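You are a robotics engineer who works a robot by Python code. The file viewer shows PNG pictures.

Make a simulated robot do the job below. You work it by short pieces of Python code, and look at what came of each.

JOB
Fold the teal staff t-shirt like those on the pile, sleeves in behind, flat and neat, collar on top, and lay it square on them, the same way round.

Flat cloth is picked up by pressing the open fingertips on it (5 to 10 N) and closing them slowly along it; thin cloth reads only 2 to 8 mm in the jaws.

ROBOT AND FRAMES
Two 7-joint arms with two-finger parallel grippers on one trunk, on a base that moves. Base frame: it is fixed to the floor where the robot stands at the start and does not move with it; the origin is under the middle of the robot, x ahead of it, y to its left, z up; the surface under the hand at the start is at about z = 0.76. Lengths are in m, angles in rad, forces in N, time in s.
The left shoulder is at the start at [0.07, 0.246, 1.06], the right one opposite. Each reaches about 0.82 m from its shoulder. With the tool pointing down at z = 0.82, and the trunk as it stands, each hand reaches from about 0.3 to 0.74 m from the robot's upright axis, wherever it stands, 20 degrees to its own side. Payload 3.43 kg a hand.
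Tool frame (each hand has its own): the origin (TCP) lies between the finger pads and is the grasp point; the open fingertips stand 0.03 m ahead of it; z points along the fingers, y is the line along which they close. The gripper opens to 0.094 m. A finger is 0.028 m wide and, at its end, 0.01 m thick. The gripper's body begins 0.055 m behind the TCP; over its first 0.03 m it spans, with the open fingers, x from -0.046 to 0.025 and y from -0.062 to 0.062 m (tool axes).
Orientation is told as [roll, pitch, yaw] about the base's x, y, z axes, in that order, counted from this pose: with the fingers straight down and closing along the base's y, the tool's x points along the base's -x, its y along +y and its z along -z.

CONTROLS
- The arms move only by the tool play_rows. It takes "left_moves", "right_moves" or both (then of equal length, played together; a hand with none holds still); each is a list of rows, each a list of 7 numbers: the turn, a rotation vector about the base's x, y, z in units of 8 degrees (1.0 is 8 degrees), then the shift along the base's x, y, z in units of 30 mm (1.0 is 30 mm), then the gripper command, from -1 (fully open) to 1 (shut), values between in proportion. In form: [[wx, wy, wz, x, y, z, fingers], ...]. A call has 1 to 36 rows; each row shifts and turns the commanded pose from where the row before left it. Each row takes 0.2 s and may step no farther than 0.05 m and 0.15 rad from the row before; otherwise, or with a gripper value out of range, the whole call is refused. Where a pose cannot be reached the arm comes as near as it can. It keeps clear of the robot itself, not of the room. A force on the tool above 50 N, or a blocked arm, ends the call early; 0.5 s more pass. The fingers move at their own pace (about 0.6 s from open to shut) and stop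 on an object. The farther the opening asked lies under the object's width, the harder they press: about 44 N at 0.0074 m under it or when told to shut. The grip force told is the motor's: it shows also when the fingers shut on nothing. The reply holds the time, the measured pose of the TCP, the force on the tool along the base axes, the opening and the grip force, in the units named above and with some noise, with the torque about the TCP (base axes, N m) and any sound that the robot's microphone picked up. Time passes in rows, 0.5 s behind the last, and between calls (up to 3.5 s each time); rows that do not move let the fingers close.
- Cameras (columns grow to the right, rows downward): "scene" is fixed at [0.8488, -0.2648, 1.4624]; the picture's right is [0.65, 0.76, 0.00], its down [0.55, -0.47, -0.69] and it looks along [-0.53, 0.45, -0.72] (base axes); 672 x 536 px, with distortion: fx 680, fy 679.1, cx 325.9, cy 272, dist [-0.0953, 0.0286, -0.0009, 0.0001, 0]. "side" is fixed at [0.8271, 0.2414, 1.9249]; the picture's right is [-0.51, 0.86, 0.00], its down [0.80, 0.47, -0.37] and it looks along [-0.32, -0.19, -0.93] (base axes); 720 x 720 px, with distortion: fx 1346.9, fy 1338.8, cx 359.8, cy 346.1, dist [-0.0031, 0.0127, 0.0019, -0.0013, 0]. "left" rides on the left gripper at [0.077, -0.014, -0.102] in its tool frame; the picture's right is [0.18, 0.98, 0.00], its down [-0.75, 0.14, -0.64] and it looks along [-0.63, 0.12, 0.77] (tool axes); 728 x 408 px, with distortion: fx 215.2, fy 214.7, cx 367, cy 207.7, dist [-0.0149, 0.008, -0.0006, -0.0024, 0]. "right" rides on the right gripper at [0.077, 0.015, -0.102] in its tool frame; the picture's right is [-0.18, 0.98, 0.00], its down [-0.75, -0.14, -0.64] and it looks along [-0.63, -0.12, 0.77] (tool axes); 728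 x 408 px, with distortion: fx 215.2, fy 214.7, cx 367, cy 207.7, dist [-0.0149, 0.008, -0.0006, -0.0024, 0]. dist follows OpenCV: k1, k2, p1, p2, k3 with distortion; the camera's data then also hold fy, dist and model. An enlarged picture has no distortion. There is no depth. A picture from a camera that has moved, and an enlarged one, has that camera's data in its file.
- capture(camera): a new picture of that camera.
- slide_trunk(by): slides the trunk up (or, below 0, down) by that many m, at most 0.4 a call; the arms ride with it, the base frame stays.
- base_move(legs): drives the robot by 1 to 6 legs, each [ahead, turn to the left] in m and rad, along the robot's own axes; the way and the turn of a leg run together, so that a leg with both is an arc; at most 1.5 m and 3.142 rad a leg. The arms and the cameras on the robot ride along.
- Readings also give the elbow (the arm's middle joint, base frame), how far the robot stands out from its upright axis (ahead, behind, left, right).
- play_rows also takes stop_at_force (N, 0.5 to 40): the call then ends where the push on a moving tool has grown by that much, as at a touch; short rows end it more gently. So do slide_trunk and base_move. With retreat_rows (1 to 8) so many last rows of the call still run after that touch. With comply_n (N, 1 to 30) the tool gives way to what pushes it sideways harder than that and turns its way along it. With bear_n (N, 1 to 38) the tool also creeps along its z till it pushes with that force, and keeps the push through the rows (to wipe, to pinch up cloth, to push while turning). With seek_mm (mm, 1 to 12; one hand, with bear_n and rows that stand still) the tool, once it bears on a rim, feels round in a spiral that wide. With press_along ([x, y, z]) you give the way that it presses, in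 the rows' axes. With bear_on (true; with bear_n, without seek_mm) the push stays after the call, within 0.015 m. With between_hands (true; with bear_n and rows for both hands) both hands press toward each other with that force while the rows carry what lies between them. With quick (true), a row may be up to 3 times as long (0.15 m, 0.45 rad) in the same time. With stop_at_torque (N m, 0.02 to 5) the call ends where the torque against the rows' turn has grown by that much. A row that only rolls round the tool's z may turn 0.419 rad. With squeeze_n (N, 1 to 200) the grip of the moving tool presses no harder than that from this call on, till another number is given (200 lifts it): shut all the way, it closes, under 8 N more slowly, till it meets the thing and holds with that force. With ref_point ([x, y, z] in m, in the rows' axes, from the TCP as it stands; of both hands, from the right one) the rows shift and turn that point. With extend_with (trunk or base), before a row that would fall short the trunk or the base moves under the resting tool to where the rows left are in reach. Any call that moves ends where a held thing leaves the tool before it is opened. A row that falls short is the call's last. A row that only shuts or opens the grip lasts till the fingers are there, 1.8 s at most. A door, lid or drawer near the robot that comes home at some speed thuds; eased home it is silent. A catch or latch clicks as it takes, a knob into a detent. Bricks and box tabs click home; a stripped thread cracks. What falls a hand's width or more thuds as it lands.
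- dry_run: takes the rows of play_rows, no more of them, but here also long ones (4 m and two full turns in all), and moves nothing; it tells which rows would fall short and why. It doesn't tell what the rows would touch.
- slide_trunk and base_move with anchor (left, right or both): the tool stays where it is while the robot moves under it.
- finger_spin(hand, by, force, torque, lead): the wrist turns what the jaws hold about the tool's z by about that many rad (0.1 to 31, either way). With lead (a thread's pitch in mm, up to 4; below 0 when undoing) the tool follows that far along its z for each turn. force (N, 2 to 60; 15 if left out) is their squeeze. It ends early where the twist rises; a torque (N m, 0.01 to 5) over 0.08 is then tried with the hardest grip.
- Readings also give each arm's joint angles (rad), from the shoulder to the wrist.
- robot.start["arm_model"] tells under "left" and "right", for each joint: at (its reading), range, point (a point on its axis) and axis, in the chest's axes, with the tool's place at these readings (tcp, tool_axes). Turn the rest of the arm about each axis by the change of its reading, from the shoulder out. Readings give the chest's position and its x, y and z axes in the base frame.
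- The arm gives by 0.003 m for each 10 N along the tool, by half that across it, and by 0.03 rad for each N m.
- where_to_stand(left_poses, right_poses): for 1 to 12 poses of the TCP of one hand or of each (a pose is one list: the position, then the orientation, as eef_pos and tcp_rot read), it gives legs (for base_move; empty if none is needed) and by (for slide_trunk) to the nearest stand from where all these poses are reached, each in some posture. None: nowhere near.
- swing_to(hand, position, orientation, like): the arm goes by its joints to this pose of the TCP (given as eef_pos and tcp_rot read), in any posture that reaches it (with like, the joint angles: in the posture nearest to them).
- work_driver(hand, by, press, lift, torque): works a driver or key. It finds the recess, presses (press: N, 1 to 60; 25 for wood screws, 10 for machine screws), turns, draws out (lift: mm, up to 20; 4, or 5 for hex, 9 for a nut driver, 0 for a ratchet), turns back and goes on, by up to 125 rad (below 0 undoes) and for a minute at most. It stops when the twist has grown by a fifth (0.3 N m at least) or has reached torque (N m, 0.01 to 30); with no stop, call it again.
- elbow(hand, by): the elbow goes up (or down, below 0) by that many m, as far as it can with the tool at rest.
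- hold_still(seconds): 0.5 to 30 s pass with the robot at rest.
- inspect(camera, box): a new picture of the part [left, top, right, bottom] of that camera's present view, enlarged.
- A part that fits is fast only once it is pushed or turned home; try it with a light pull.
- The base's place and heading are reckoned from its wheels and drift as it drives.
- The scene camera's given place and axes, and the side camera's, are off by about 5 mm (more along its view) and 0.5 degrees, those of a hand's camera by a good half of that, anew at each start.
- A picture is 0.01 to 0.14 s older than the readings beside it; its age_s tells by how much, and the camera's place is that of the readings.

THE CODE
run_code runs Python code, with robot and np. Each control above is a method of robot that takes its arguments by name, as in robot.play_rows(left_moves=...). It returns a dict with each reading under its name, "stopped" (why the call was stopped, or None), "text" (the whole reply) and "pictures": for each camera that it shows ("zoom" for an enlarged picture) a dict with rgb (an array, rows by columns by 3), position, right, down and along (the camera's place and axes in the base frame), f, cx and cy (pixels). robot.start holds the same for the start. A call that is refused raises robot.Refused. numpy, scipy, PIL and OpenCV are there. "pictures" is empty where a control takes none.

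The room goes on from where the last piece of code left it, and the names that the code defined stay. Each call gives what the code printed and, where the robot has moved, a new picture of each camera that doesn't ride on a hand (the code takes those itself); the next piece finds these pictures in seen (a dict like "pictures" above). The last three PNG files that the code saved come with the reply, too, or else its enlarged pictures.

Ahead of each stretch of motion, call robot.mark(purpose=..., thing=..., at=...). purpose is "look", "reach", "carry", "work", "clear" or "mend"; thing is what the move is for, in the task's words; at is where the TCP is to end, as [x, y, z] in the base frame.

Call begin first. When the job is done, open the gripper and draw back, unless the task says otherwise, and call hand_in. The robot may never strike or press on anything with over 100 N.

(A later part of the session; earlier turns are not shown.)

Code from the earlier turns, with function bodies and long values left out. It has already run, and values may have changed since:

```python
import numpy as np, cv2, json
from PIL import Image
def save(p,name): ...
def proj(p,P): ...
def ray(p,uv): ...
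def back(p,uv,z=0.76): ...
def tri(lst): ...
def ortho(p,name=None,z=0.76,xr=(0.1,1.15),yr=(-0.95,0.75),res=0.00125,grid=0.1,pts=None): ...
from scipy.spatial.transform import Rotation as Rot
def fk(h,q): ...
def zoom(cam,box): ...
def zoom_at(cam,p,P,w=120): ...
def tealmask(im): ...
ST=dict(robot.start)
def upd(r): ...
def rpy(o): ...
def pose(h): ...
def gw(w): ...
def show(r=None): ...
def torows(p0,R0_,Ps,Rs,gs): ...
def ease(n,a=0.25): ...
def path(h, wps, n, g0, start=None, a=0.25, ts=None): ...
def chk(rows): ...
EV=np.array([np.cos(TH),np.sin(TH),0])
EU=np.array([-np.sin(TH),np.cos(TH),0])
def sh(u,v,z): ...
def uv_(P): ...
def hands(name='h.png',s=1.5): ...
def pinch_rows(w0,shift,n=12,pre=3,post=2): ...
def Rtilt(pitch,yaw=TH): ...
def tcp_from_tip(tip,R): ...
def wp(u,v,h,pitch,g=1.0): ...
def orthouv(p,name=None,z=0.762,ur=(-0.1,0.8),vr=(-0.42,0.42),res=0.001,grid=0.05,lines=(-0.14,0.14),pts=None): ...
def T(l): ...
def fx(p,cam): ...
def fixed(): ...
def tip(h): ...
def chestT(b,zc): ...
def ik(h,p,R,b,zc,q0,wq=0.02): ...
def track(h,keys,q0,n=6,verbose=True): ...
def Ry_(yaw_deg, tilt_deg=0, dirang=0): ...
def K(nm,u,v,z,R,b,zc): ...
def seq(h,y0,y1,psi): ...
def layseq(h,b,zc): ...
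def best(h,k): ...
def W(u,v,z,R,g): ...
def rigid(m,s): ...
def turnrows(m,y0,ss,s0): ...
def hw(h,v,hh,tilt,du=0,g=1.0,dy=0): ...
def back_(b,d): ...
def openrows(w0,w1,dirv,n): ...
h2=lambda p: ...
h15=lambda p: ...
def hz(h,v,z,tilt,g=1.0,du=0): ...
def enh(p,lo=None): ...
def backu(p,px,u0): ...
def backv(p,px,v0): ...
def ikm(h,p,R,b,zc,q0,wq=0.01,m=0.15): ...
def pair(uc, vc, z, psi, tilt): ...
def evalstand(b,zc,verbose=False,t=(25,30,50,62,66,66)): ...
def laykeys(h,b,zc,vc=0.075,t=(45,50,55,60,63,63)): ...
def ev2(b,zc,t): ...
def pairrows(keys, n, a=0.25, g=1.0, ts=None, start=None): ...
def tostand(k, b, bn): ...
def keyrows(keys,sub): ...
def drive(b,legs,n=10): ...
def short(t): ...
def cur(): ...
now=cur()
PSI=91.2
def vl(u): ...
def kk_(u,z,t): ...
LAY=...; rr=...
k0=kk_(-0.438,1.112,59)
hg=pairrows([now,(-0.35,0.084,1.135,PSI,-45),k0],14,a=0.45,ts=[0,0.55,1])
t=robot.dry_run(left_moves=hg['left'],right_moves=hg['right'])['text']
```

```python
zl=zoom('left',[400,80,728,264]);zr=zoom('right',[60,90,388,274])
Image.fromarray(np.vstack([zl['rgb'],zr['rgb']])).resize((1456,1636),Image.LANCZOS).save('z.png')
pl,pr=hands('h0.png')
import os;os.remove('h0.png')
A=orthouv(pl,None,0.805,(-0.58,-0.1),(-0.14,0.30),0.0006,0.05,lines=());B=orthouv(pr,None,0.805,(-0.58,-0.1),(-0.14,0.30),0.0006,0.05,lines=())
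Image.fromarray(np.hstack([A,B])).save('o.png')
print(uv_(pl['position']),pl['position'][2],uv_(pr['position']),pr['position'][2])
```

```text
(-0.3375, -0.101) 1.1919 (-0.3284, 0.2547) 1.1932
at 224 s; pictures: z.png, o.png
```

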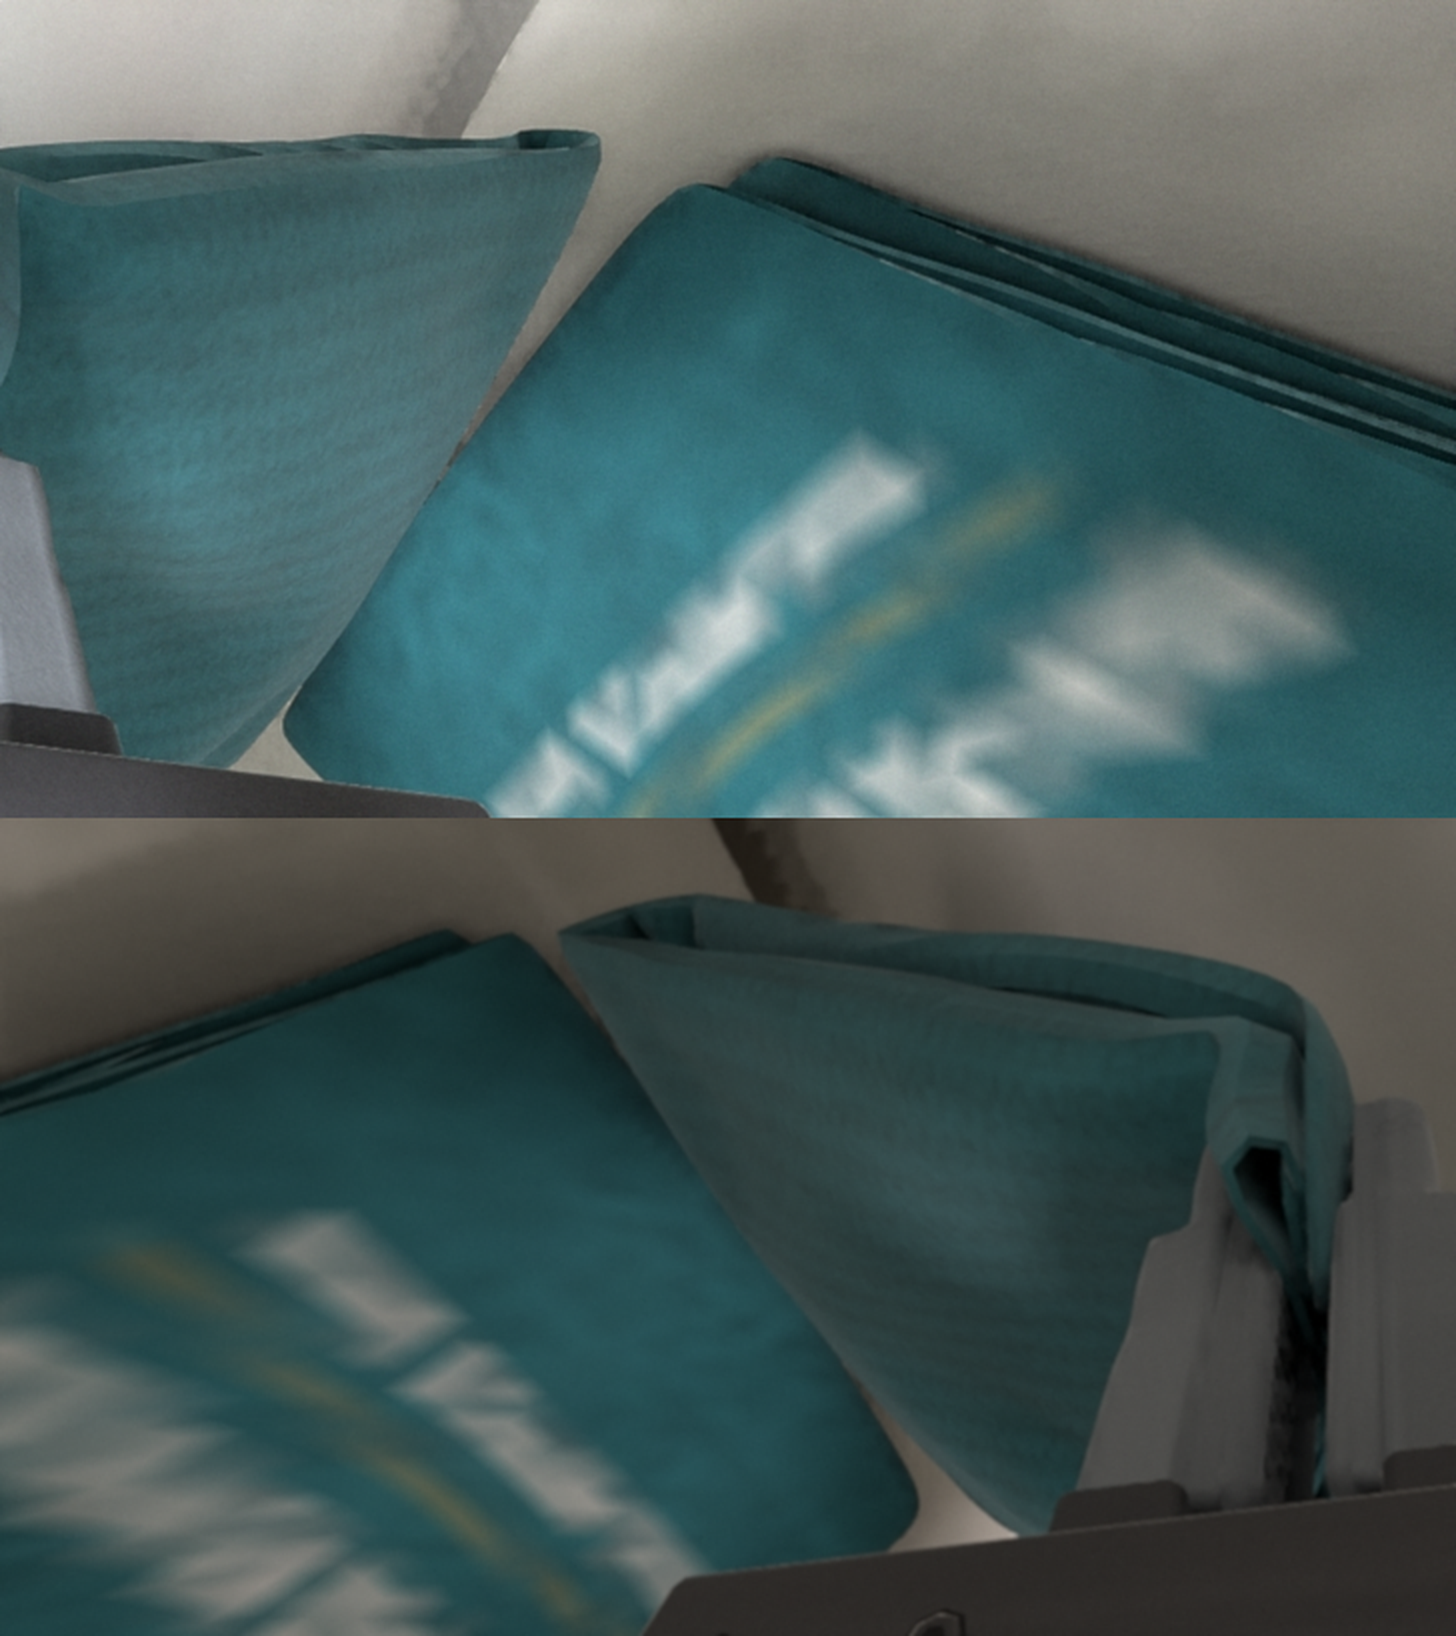

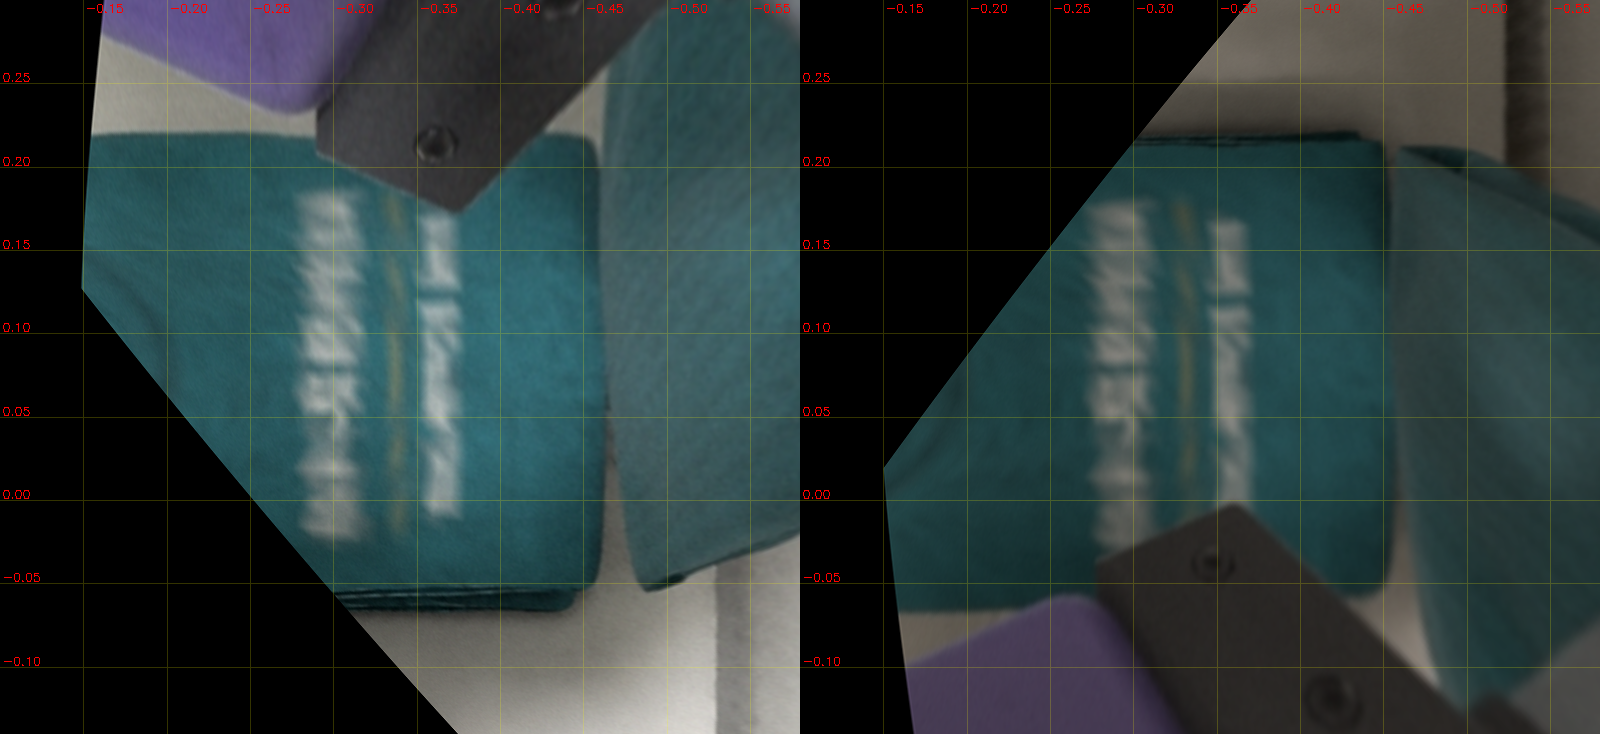

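```python
UF=-0.455;ZP=0.815
def lk(du,h,t): return kk_(UF+du,ZP+h,t)
now=cur()
ks=[now,lk(0.034,0.26,59.5),lk(0.073,0.228,60),lk(0.133,0.18,61),lk(0.185,0.132,62)]
l1=pairrows(ks,15,a=0.25);print(chk(l1['left']),chk(l1['right']))
t=robot.dry_run(left_moves=l1['left'],right_moves=l1['right'])['text'];print(t);assert 'every row' in t
robot.mark(purpose='carry',thing='folded teal staff t-shirt onto the pile',at=[float(x) for x in pair(*lk(0.286,0.013,64))['right'][0]])
r=upd(robot.play_rows(left_moves=l1['left'],right_moves=l1['right']))
show();print(np.round(cur(),4))
pl,pr=hands()
A=orthouv(pl,None,0.81,(-0.58,-0.04),(-0.14,0.30),0.0006,0.05,lines=());B=orthouv(pr,None,0.81,(-0.58,-0.04),(-0.14,0.30),0.0006,0.05,lines=())
Image.fromarray(np.hstack([A,B])).save('o.png')
```

```text
(np.float64(0.022), np.float64(0.006)) (np.float64(0.022), np.float64(0.005))
every row is in reach
t 228.0 stopped None base [0.299, -0.3268, 0.108] chest z 1.1226 out [0.6, 0.27, 0.32, 0.32]
left [0.6096, -0.4954, 0.9616] [-1.079, -0.005, -0.037] F [0.0, -0.4, 2.6] w 0.0092 44.7 elb [0.61, -0.052, 1.242] q [2.047, 0.061, 1.035, 2.042, -1.028, 0.168, 1.232]
right [0.8101, -0.5038, 0.9609] [1.086, -0.002, 3.101] F [1.3, -0.7, 0.2] w 0.0112 40.6 elb [0.654, -0.542, 1.259] q [2.142, 0.08, 0.606, 1.58, -0.431, -2.292, -1.148]
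[ -0.2699   0.075    0.9472  91.1823 -61.8225]
at 228 s; pictures: scene, side, h.png, o.png
```

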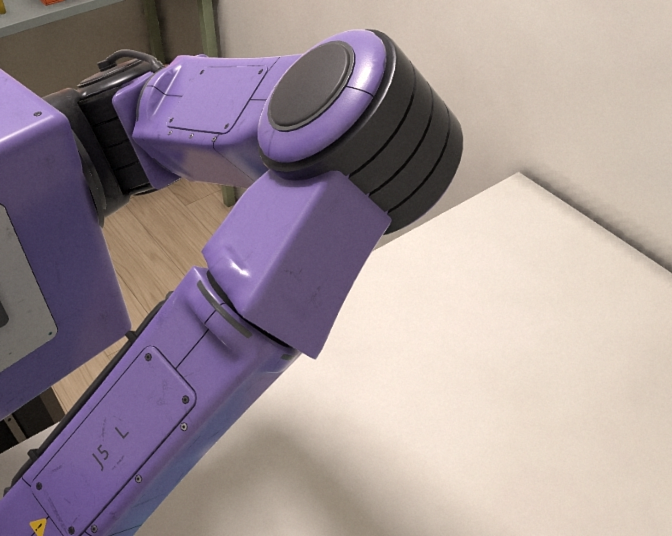

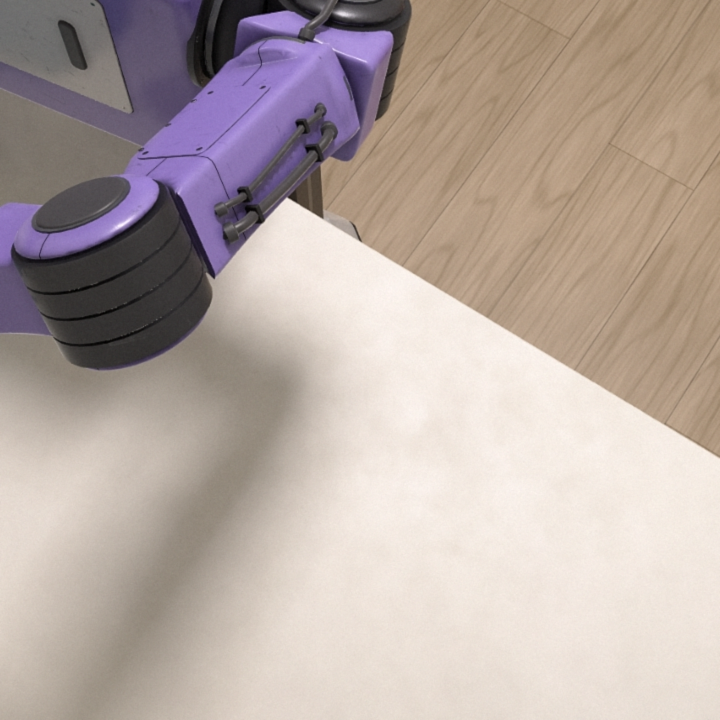

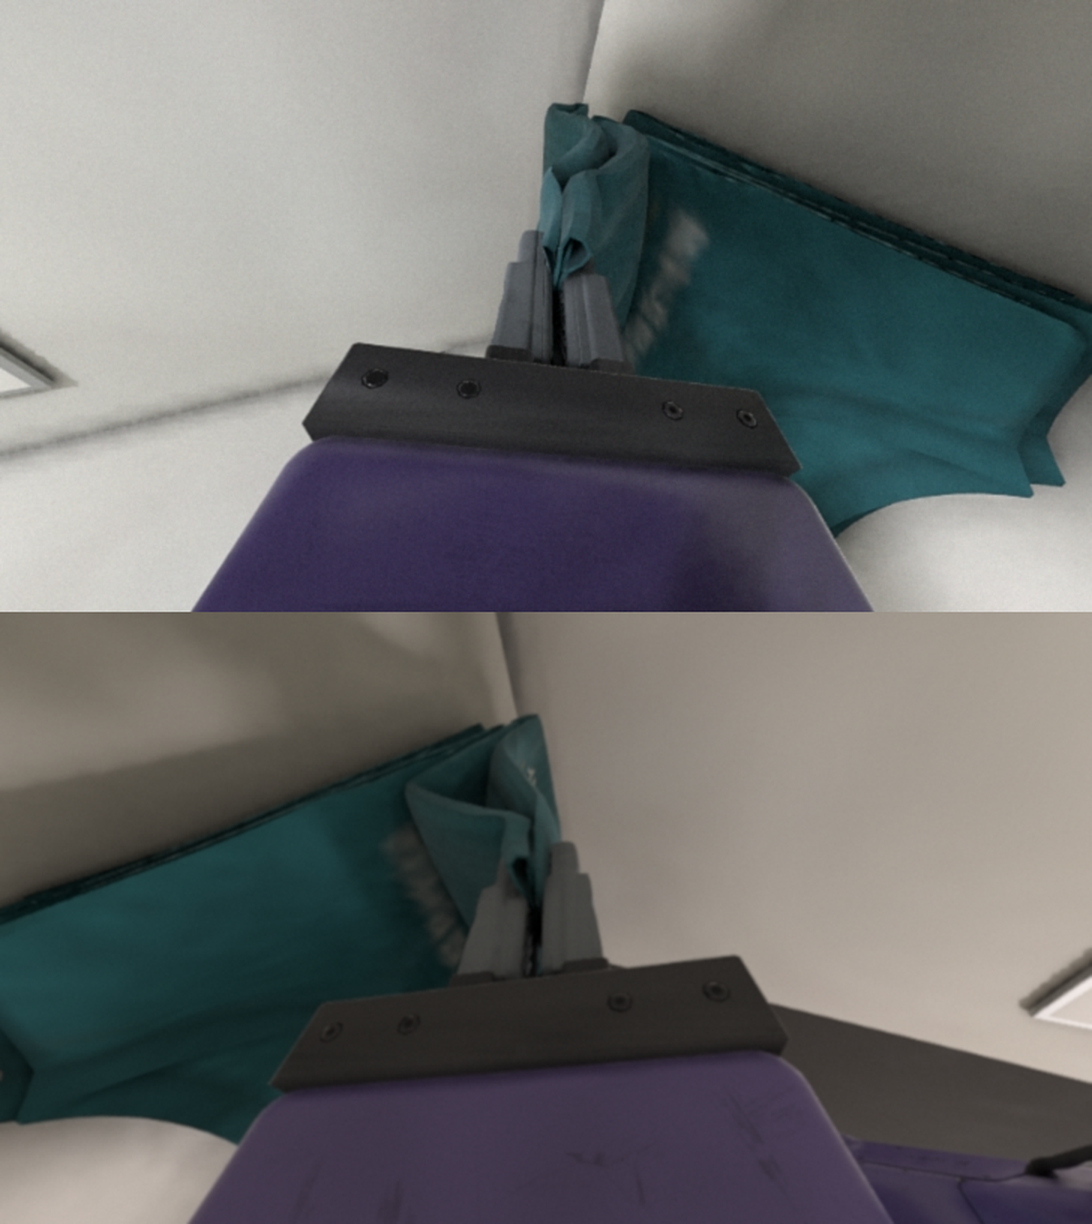

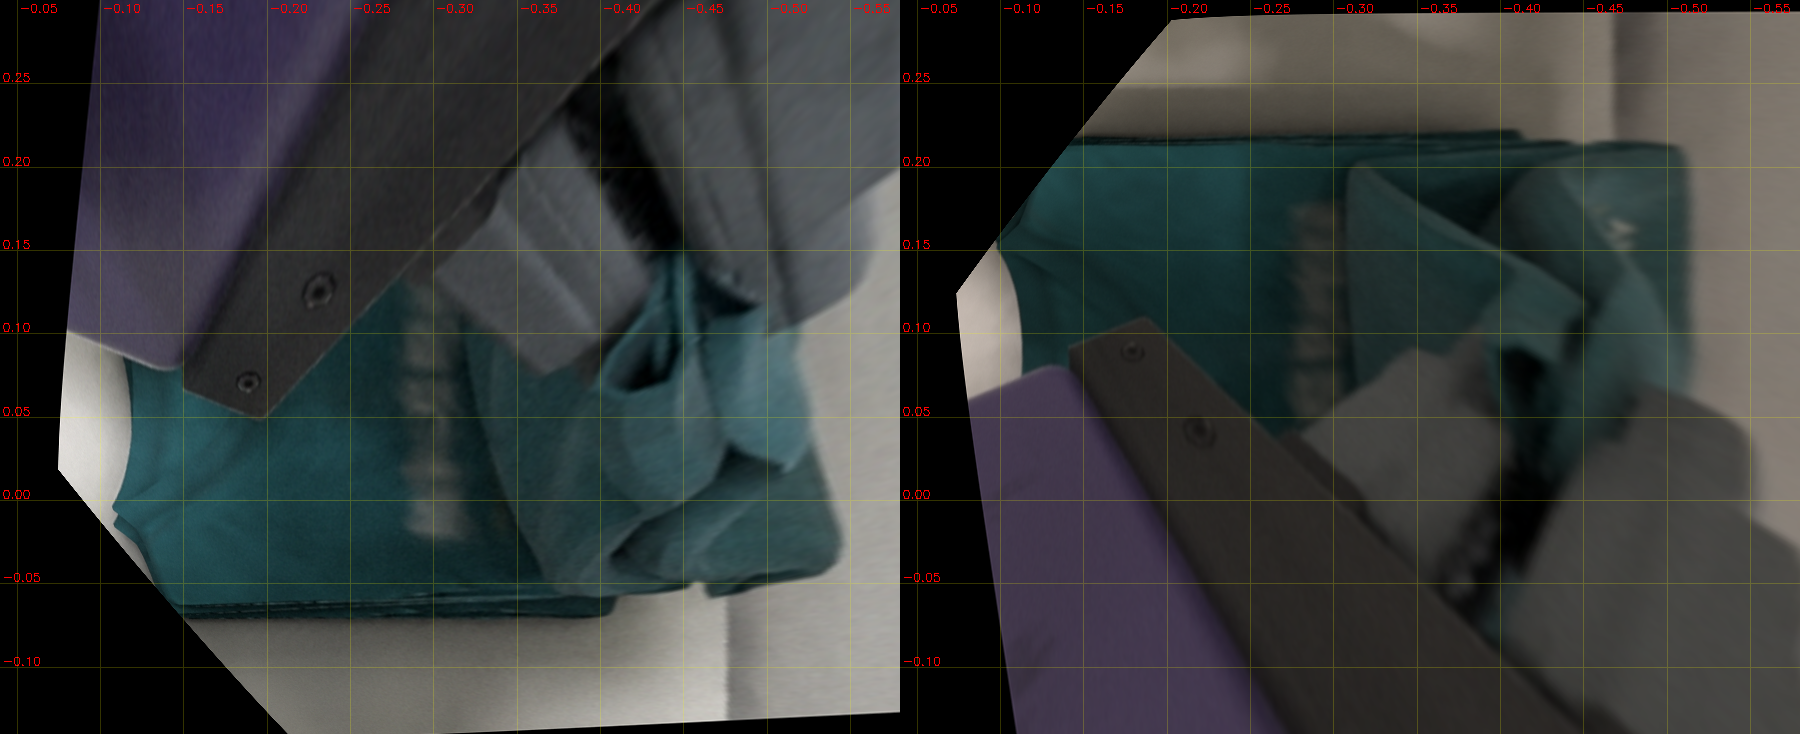

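```python
zl=zoom('left',[330,50,490,140]);zr=zoom('right',[240,55,400,145])
Image.fromarray(np.vstack([enh(zl['rgb']) if False else zl['rgb'],zr['rgb']])).resize((1456,1636),Image.LANCZOS).point(lambda x:int(255*(x/255)**0.7)).save('z.png')
print(uv_(pl['position']),pl['position'][2],uv_(pr['position']),pr['position'][2])
```

```text
(-0.1653, -0.1051) 1.0213 (-0.1553, 0.2502) 1.0214
at 228 s; pictures: z.png
```

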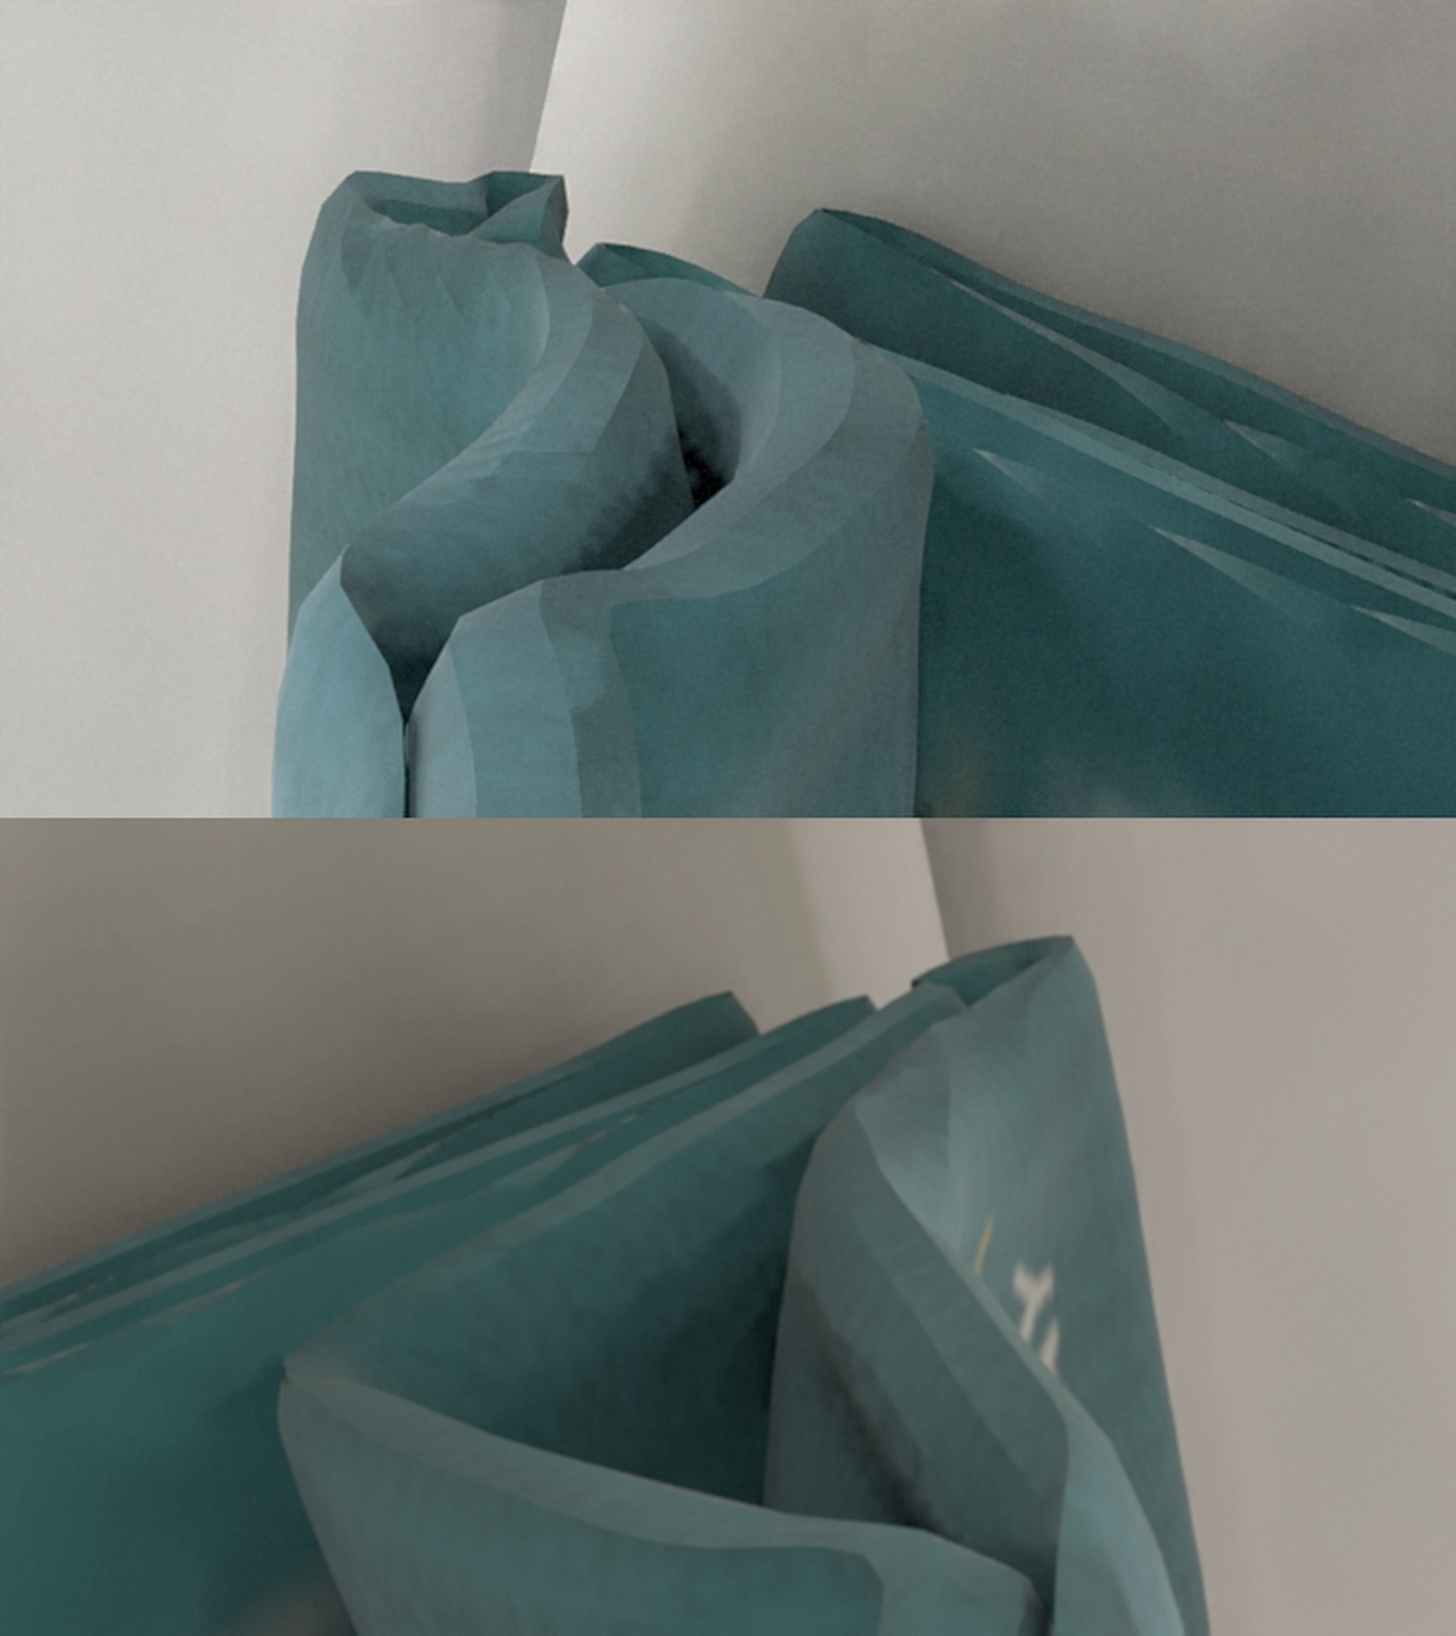

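```python
now=cur()
ks=[now,lk(0.235,0.088,63),lk(0.268,0.052,64),lk(0.283,0.028,64)]
l2=pairrows(ks,12,a=0.3);print(chk(l2['left']),chk(l2['right']))
t=robot.dry_run(left_moves=l2['left'],right_moves=l2['right'])['text'];print(t);assert 'every row' in t
r=upd(robot.play_rows(left_moves=l2['left'],right_moves=l2['right']))
show();print(np.round(cur(),4))
pl,pr=hands()
zl=zoom('left',[300,20,620,200]);zr=zoom('right',[110,20,430,200])
Image.fromarray(np.vstack([zl['rgb'],zr['rgb']])).resize((1456,1636),Image.LANCZOS).point(lambda x:int(255*(x/255)**0.7)).save('z.png')
```

```text
(np.float64(0.017), np.float64(0.008)) (np.float64(0.017), np.float64(0.008))
every row is in reach
t 231.3 stopped None base [0.299, -0.3268, 0.108] chest z 1.1225 out [0.62, 0.27, 0.4, 0.31]
left [0.6141, -0.3969, 0.8559] [-1.121, 0.002, -0.045] F [-0.1, -0.6, 3.4] w 0.0092 43.8 elb [0.613, 0.043, 1.14] q [1.703, 0.379, 0.867, 2.093, -1.731, 0.204, 1.4]
right [0.8146, -0.4057, 0.8566] [1.112, 0.0, 3.103] F [1.8, -1.2, 0.6] w 0.0112 40.4 elb [0.662, -0.445, 1.15] q [1.759, -0.257, 0.562, 1.089, -0.344, -2.339, -1.107]
[ -0.172    0.0732   0.8431  91.1304 -64.2286]
at 231 s; pictures: scene, side, h.png, z.png
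```

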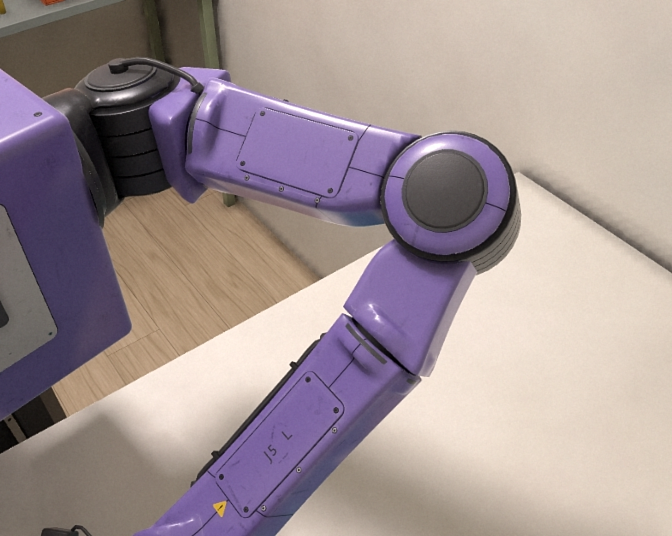

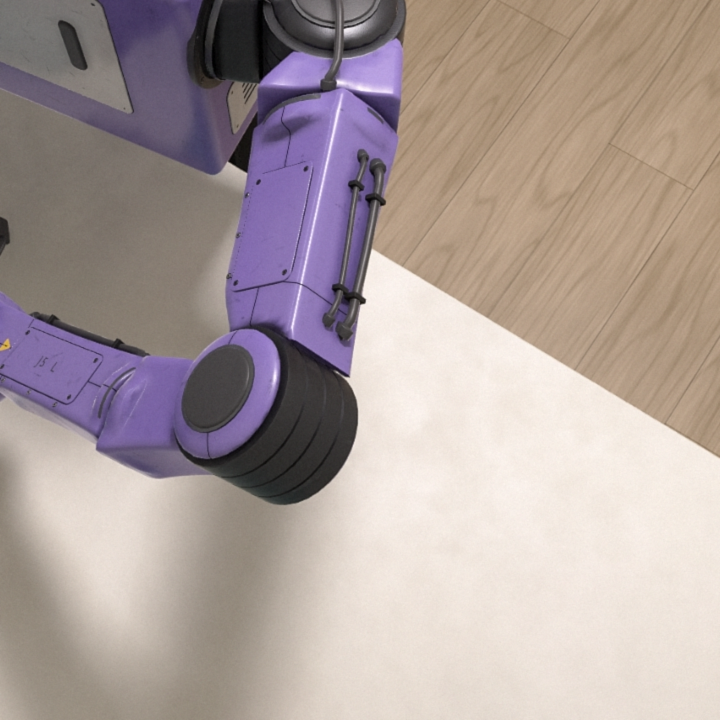

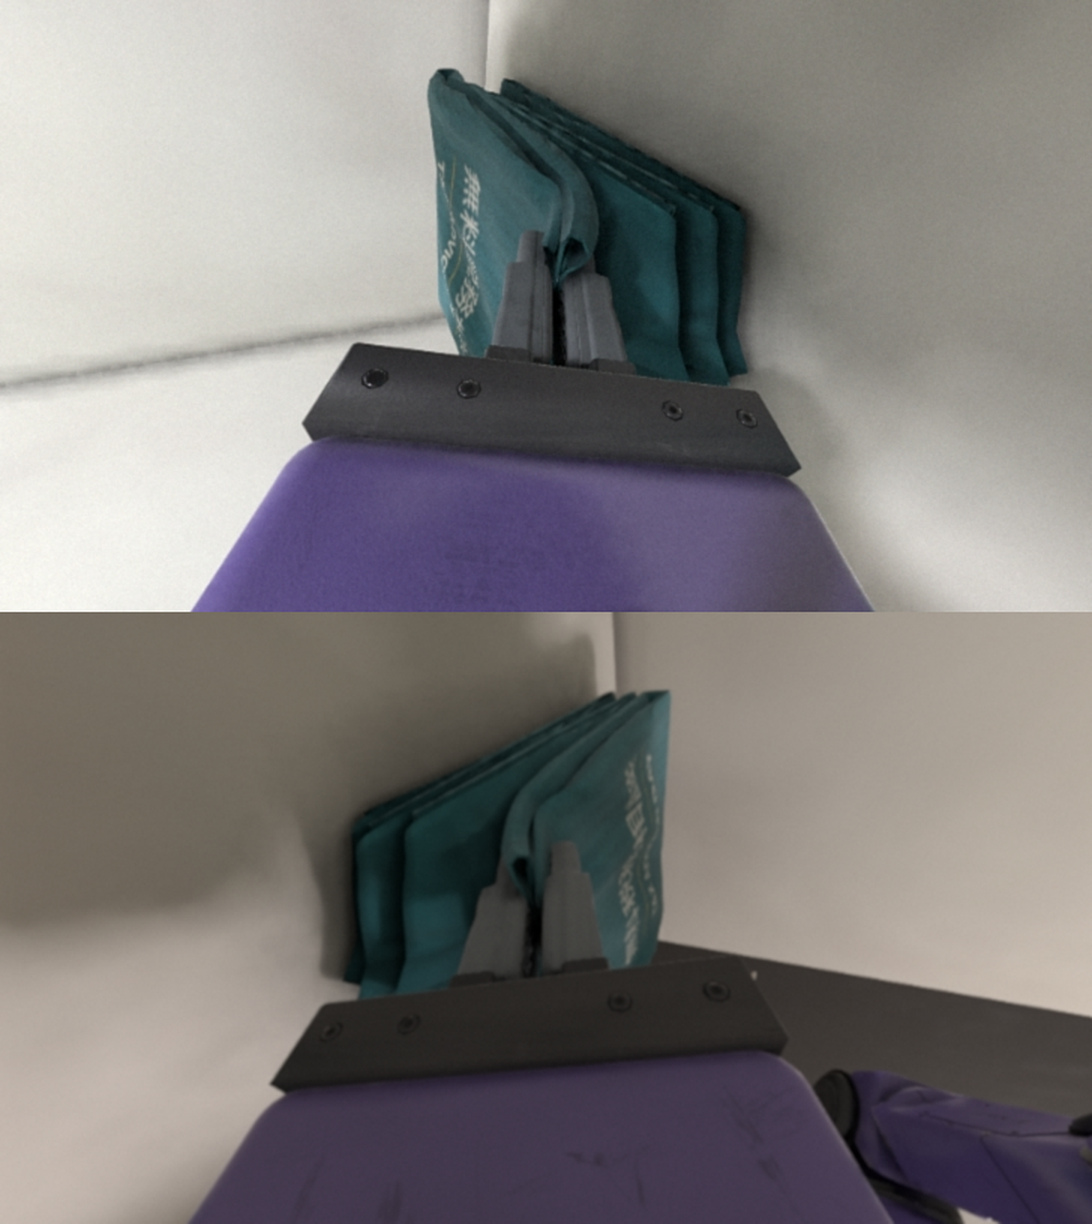

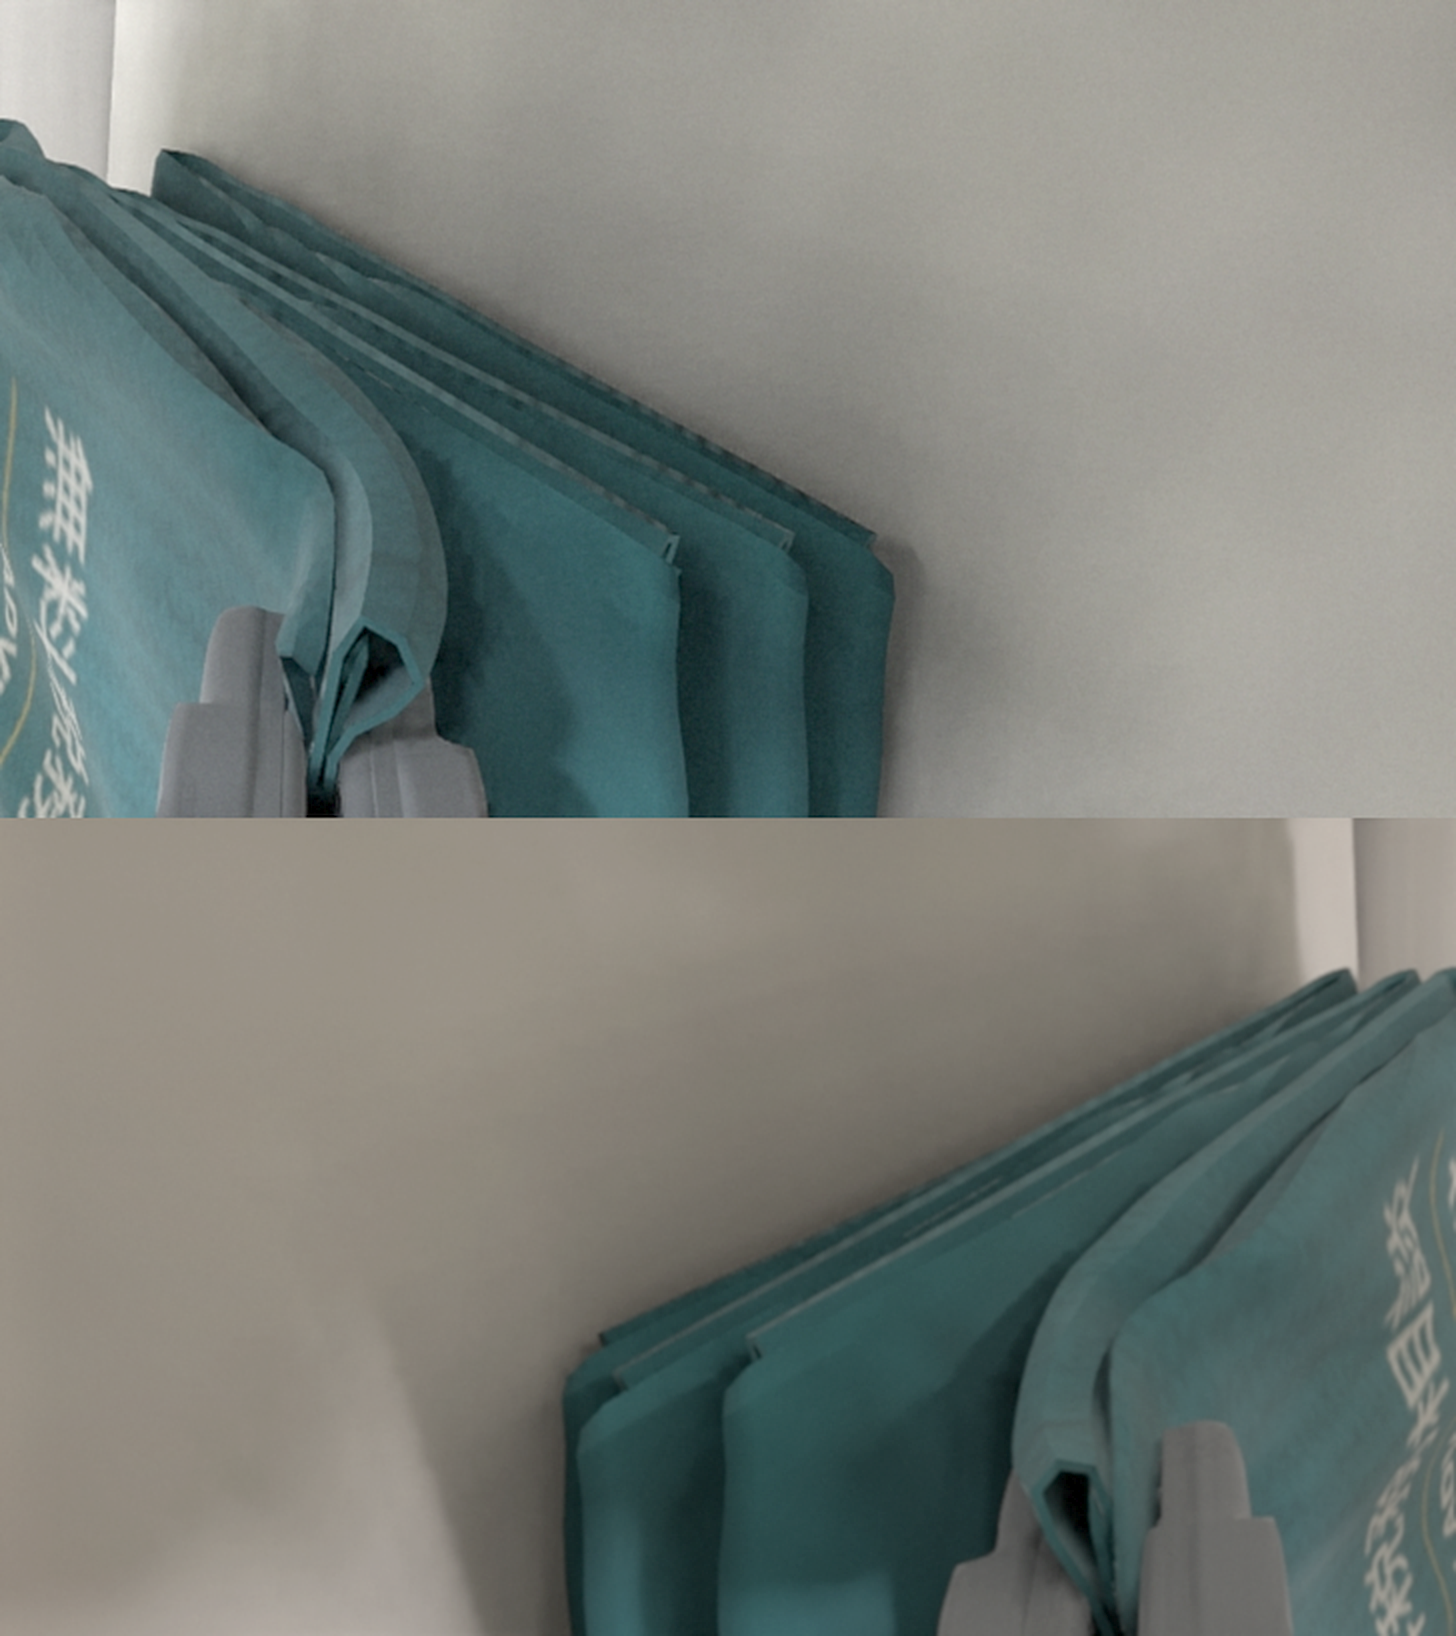

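```python
def zp(x,y): return (x/2,(y%818)/2)
for nm,px,v0 in [('pile top hem',zp(675,540),-0.064),('pile top shoulder',zp(680,572),-0.064),('pile mid hem',zp(790,533),-0.066),('pile low hem',zp(873,535),-0.068),('my hem',zp(368,627),-0.058),('my shoulder',zp(280,655),-0.052),('low fold',zp(165,150),-0.064)]:
    print('L',nm,backv(zl,px,v0))
print('L my fold',backv(pl,np.array((443,70))/1.5,-0.06),backv(pl,np.array((430,82))/1.5,-0.055))
for nm,px,v0 in [('pile top hem',zp(750,1337),0.213),('pile top shoulder',zp(727,1385),0.207),('my hem',zp(1072,1460),0.204),('low fold',zp(1345,968),0.217),('top fold',zp(1412,968),0.217)]:
    print('R',nm,backv(zr,px,v0))
print('R my fold',backv(pr,np.array((668,691-612))/1.5,0.218))
print(uv_(pl['position']),pl['position'][2],uv_(pr['position']),pr['position'][2])
ims=[]
for z in [0.805,0.83]:
    A=orthouv(pl,None,z,(-0.58,-0.06),(-0.12,0.1),0.0006,0.05,lines=());B=orthouv(pr,None,z,(-0.58,-0.06),(0.05,0.27),0.0006,0.05,lines=())
    ims.append(np.vstack([B,A]))
Image.fromarray(np.hstack(ims)).point(lambda x:int(255*(x/255)**0.7)).save('o.png')
```

```text
L pile top hem ((-0.1486, -0.064), np.float64(0.8071))
L pile top shoulder ((-0.1401, -0.064), np.float64(0.8142))
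L pile mid hem ((-0.1461, -0.066), np.float64(0.7887))
L pile low hem ((-0.1411, -0.068), np.float64(0.7788))
L my hem ((-0.1415, -0.058), np.float64(0.8564))
L my shoulder ((-0.1465, -0.052), np.float64(0.8635))
L low fold ((-0.4328, -0.064), np.float64(0.7767))
L my fold ((-0.4535, -0.06), np.float64(0.8314)) ((-0.4097, -0.055), np.float64(0.8515))
R pile top hem ((-0.1405, 0.213), np.float64(0.8049))
R pile top shoulder ((-0.1388, 0.207), np.float64(0.7984))
R my hem ((-0.1308, 0.204), np.float64(0.8582))
R low fold ((-0.4579, 0.217), np.float64(0.7818))
R top fold ((-0.4199, 0.217), np.float64(0.8157))
R my fold ((-0.3705, 0.218), np.float64(0.8559))
(-0.0634, -0.1055) 0.9124 (-0.0553, 0.248) 0.9151
at 231 s; pictures: o.png
```

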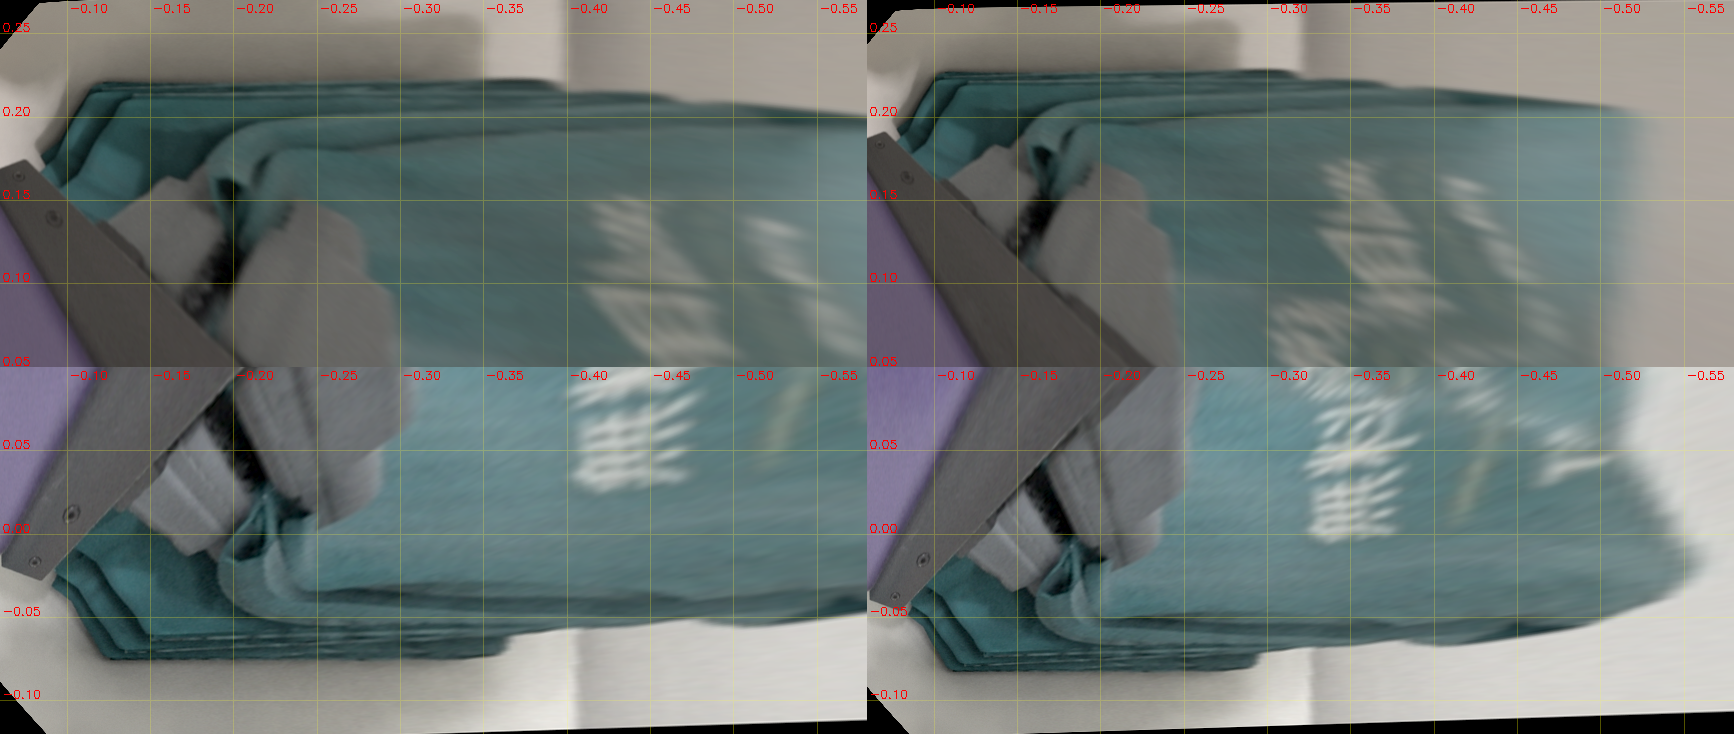

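```python
now=cur()
kA=kk_(-0.1715,0.831,65)
A_=pairrows([now,kA],4,a=0.3)
st={h:pair(*kA)[h] for h in ['left','right']}
zax=-st['left'][1].apply([0,0,1]);yax=st['left'][1].apply([0,1,0]);up=yax*np.sign(yax[2]);print(np.round(zax,3),np.round(up,3))
WO=0.038
rel_={}
for h,s in [('left',-1),('right',1)]:
    w0=ST[h+'_gripper_width']
    B_=openrows(w0,WO,up,4)
    p1=st[h][0]+up*(WO-w0)/2;R1=st[h][1]
    ax=Rot.from_rotvec([0,0,np.radians(PSI-90)]).apply(EU)
    C_=path(h,[(p1+ax*0.064+EV*s*0.005+np.array([0,0,0.004]),R1,gw(WO))],8,gw(WO),start=(p1,R1),a=0.3)
    rel_[h]=(A_[h],B_+[[0,0,0,0,0,0,gw(WO)]]+C_)
t=robot.dry_run(left_moves=rel_['left'][0]+rel_['left'][1],right_moves=rel_['right'][0]+rel_['right'][1])['text'];print(t)
```

```text
[-0.038 -0.906 -0.423] [-0.018 -0.422  0.906]
every row is in reach
at 231 s; pictures: scene, side
```

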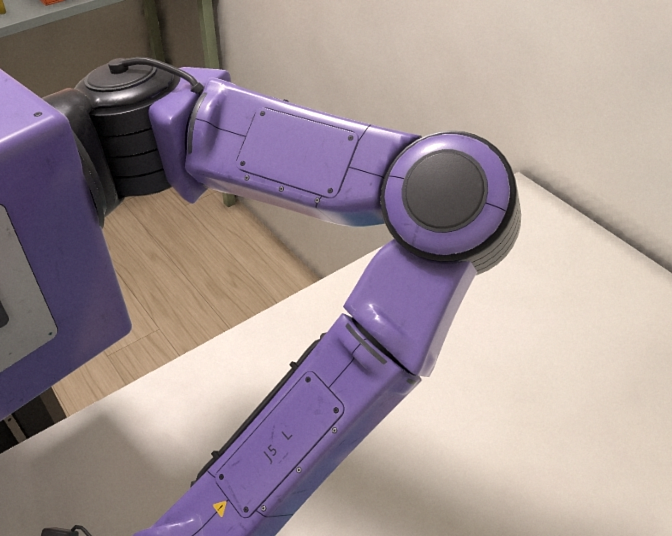

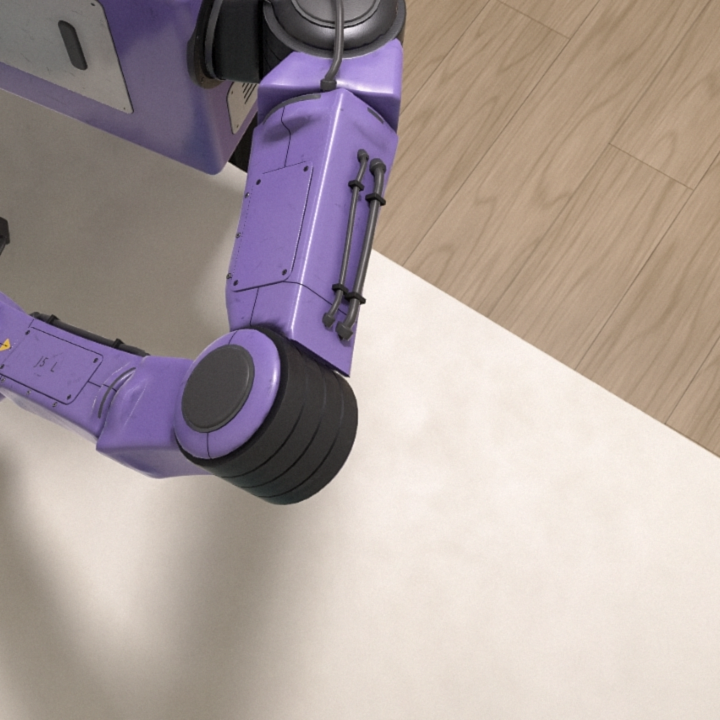

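```python
assert ST['left_gripper_width']<0.015 and abs(cur()[2]-0.843)<0.003
r=upd(robot.play_rows(left_moves=rel_['left'][0],right_moves=rel_['right'][0]))
show();print(np.round(cur(),4))
assert r['stopped'] is None and max(abs(ST['left_force'][2]),abs(ST['right_force'][2]))<8
robot.mark(purpose='clear',thing='teal staff t-shirt on the pile',at=[float(x) for x in st['right'][0]+up*0.0135+ax*0.064])
rows={h:rel_[h][1][:4]+[[0,0,0,0,0,0,gw(WO)]]+rel_[h][1][4:] for h in rel_}
r=upd(robot.play_rows(left_moves=rows['left'],right_moves=rows['right']))
show();print(np.round(cur(),4))
pl,pr=hands()
```

```text
t 232.6 stopped None base [0.299, -0.3268, 0.108] chest z 1.1226 out [0.62, 0.27, 0.4, 0.31]
left [0.6133, -0.3956, 0.8444] [-1.131, 0.0, -0.045] F [0.1, -1.4, 3.3] w 0.0092 44.5 elb [0.614, 0.041, 1.131] q [1.67, 0.374, 0.853, 2.07, -1.751, 0.23, 1.375]
right [0.8149, -0.4046, 0.8444] [1.134, 0.0, 3.1] F [1.8, -0.3, 2.3] w 0.0112 40.5 elb [0.66, -0.438, 1.135] q [1.709, -0.283, 0.532, 1.028, -0.335, -2.354, -1.105]
[ -0.171    0.0728   0.8317  91.0427 -64.8015]
t 236.2 stopped None base [0.299, -0.3268, 0.108] chest z 1.123 out [0.63, 0.27, 0.44, 0.32]
left [0.6107, -0.3377, 0.8608] [-1.143, -0.002, -0.045] F [-0.5, -1.4, 2.6] w 0.038 0.1 elb [0.594, 0.07, 1.178] q [1.866, 0.473, 0.665, 2.189, -1.99, 0.398, 1.522]
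right [0.8226, -0.3468, 0.8593] [1.143, -0.004, 3.1] F [1.9, -0.8, 0.0] w 0.0376 0.2 elb [0.639, -0.404, 1.092] q [1.545, -0.414, 0.609, 0.656, -0.157, -2.731, -0.949]
[ -0.1132   0.0717   0.8476  91.1506 -65.4891]
at 236 s; pictures: scene, side, h.png
```

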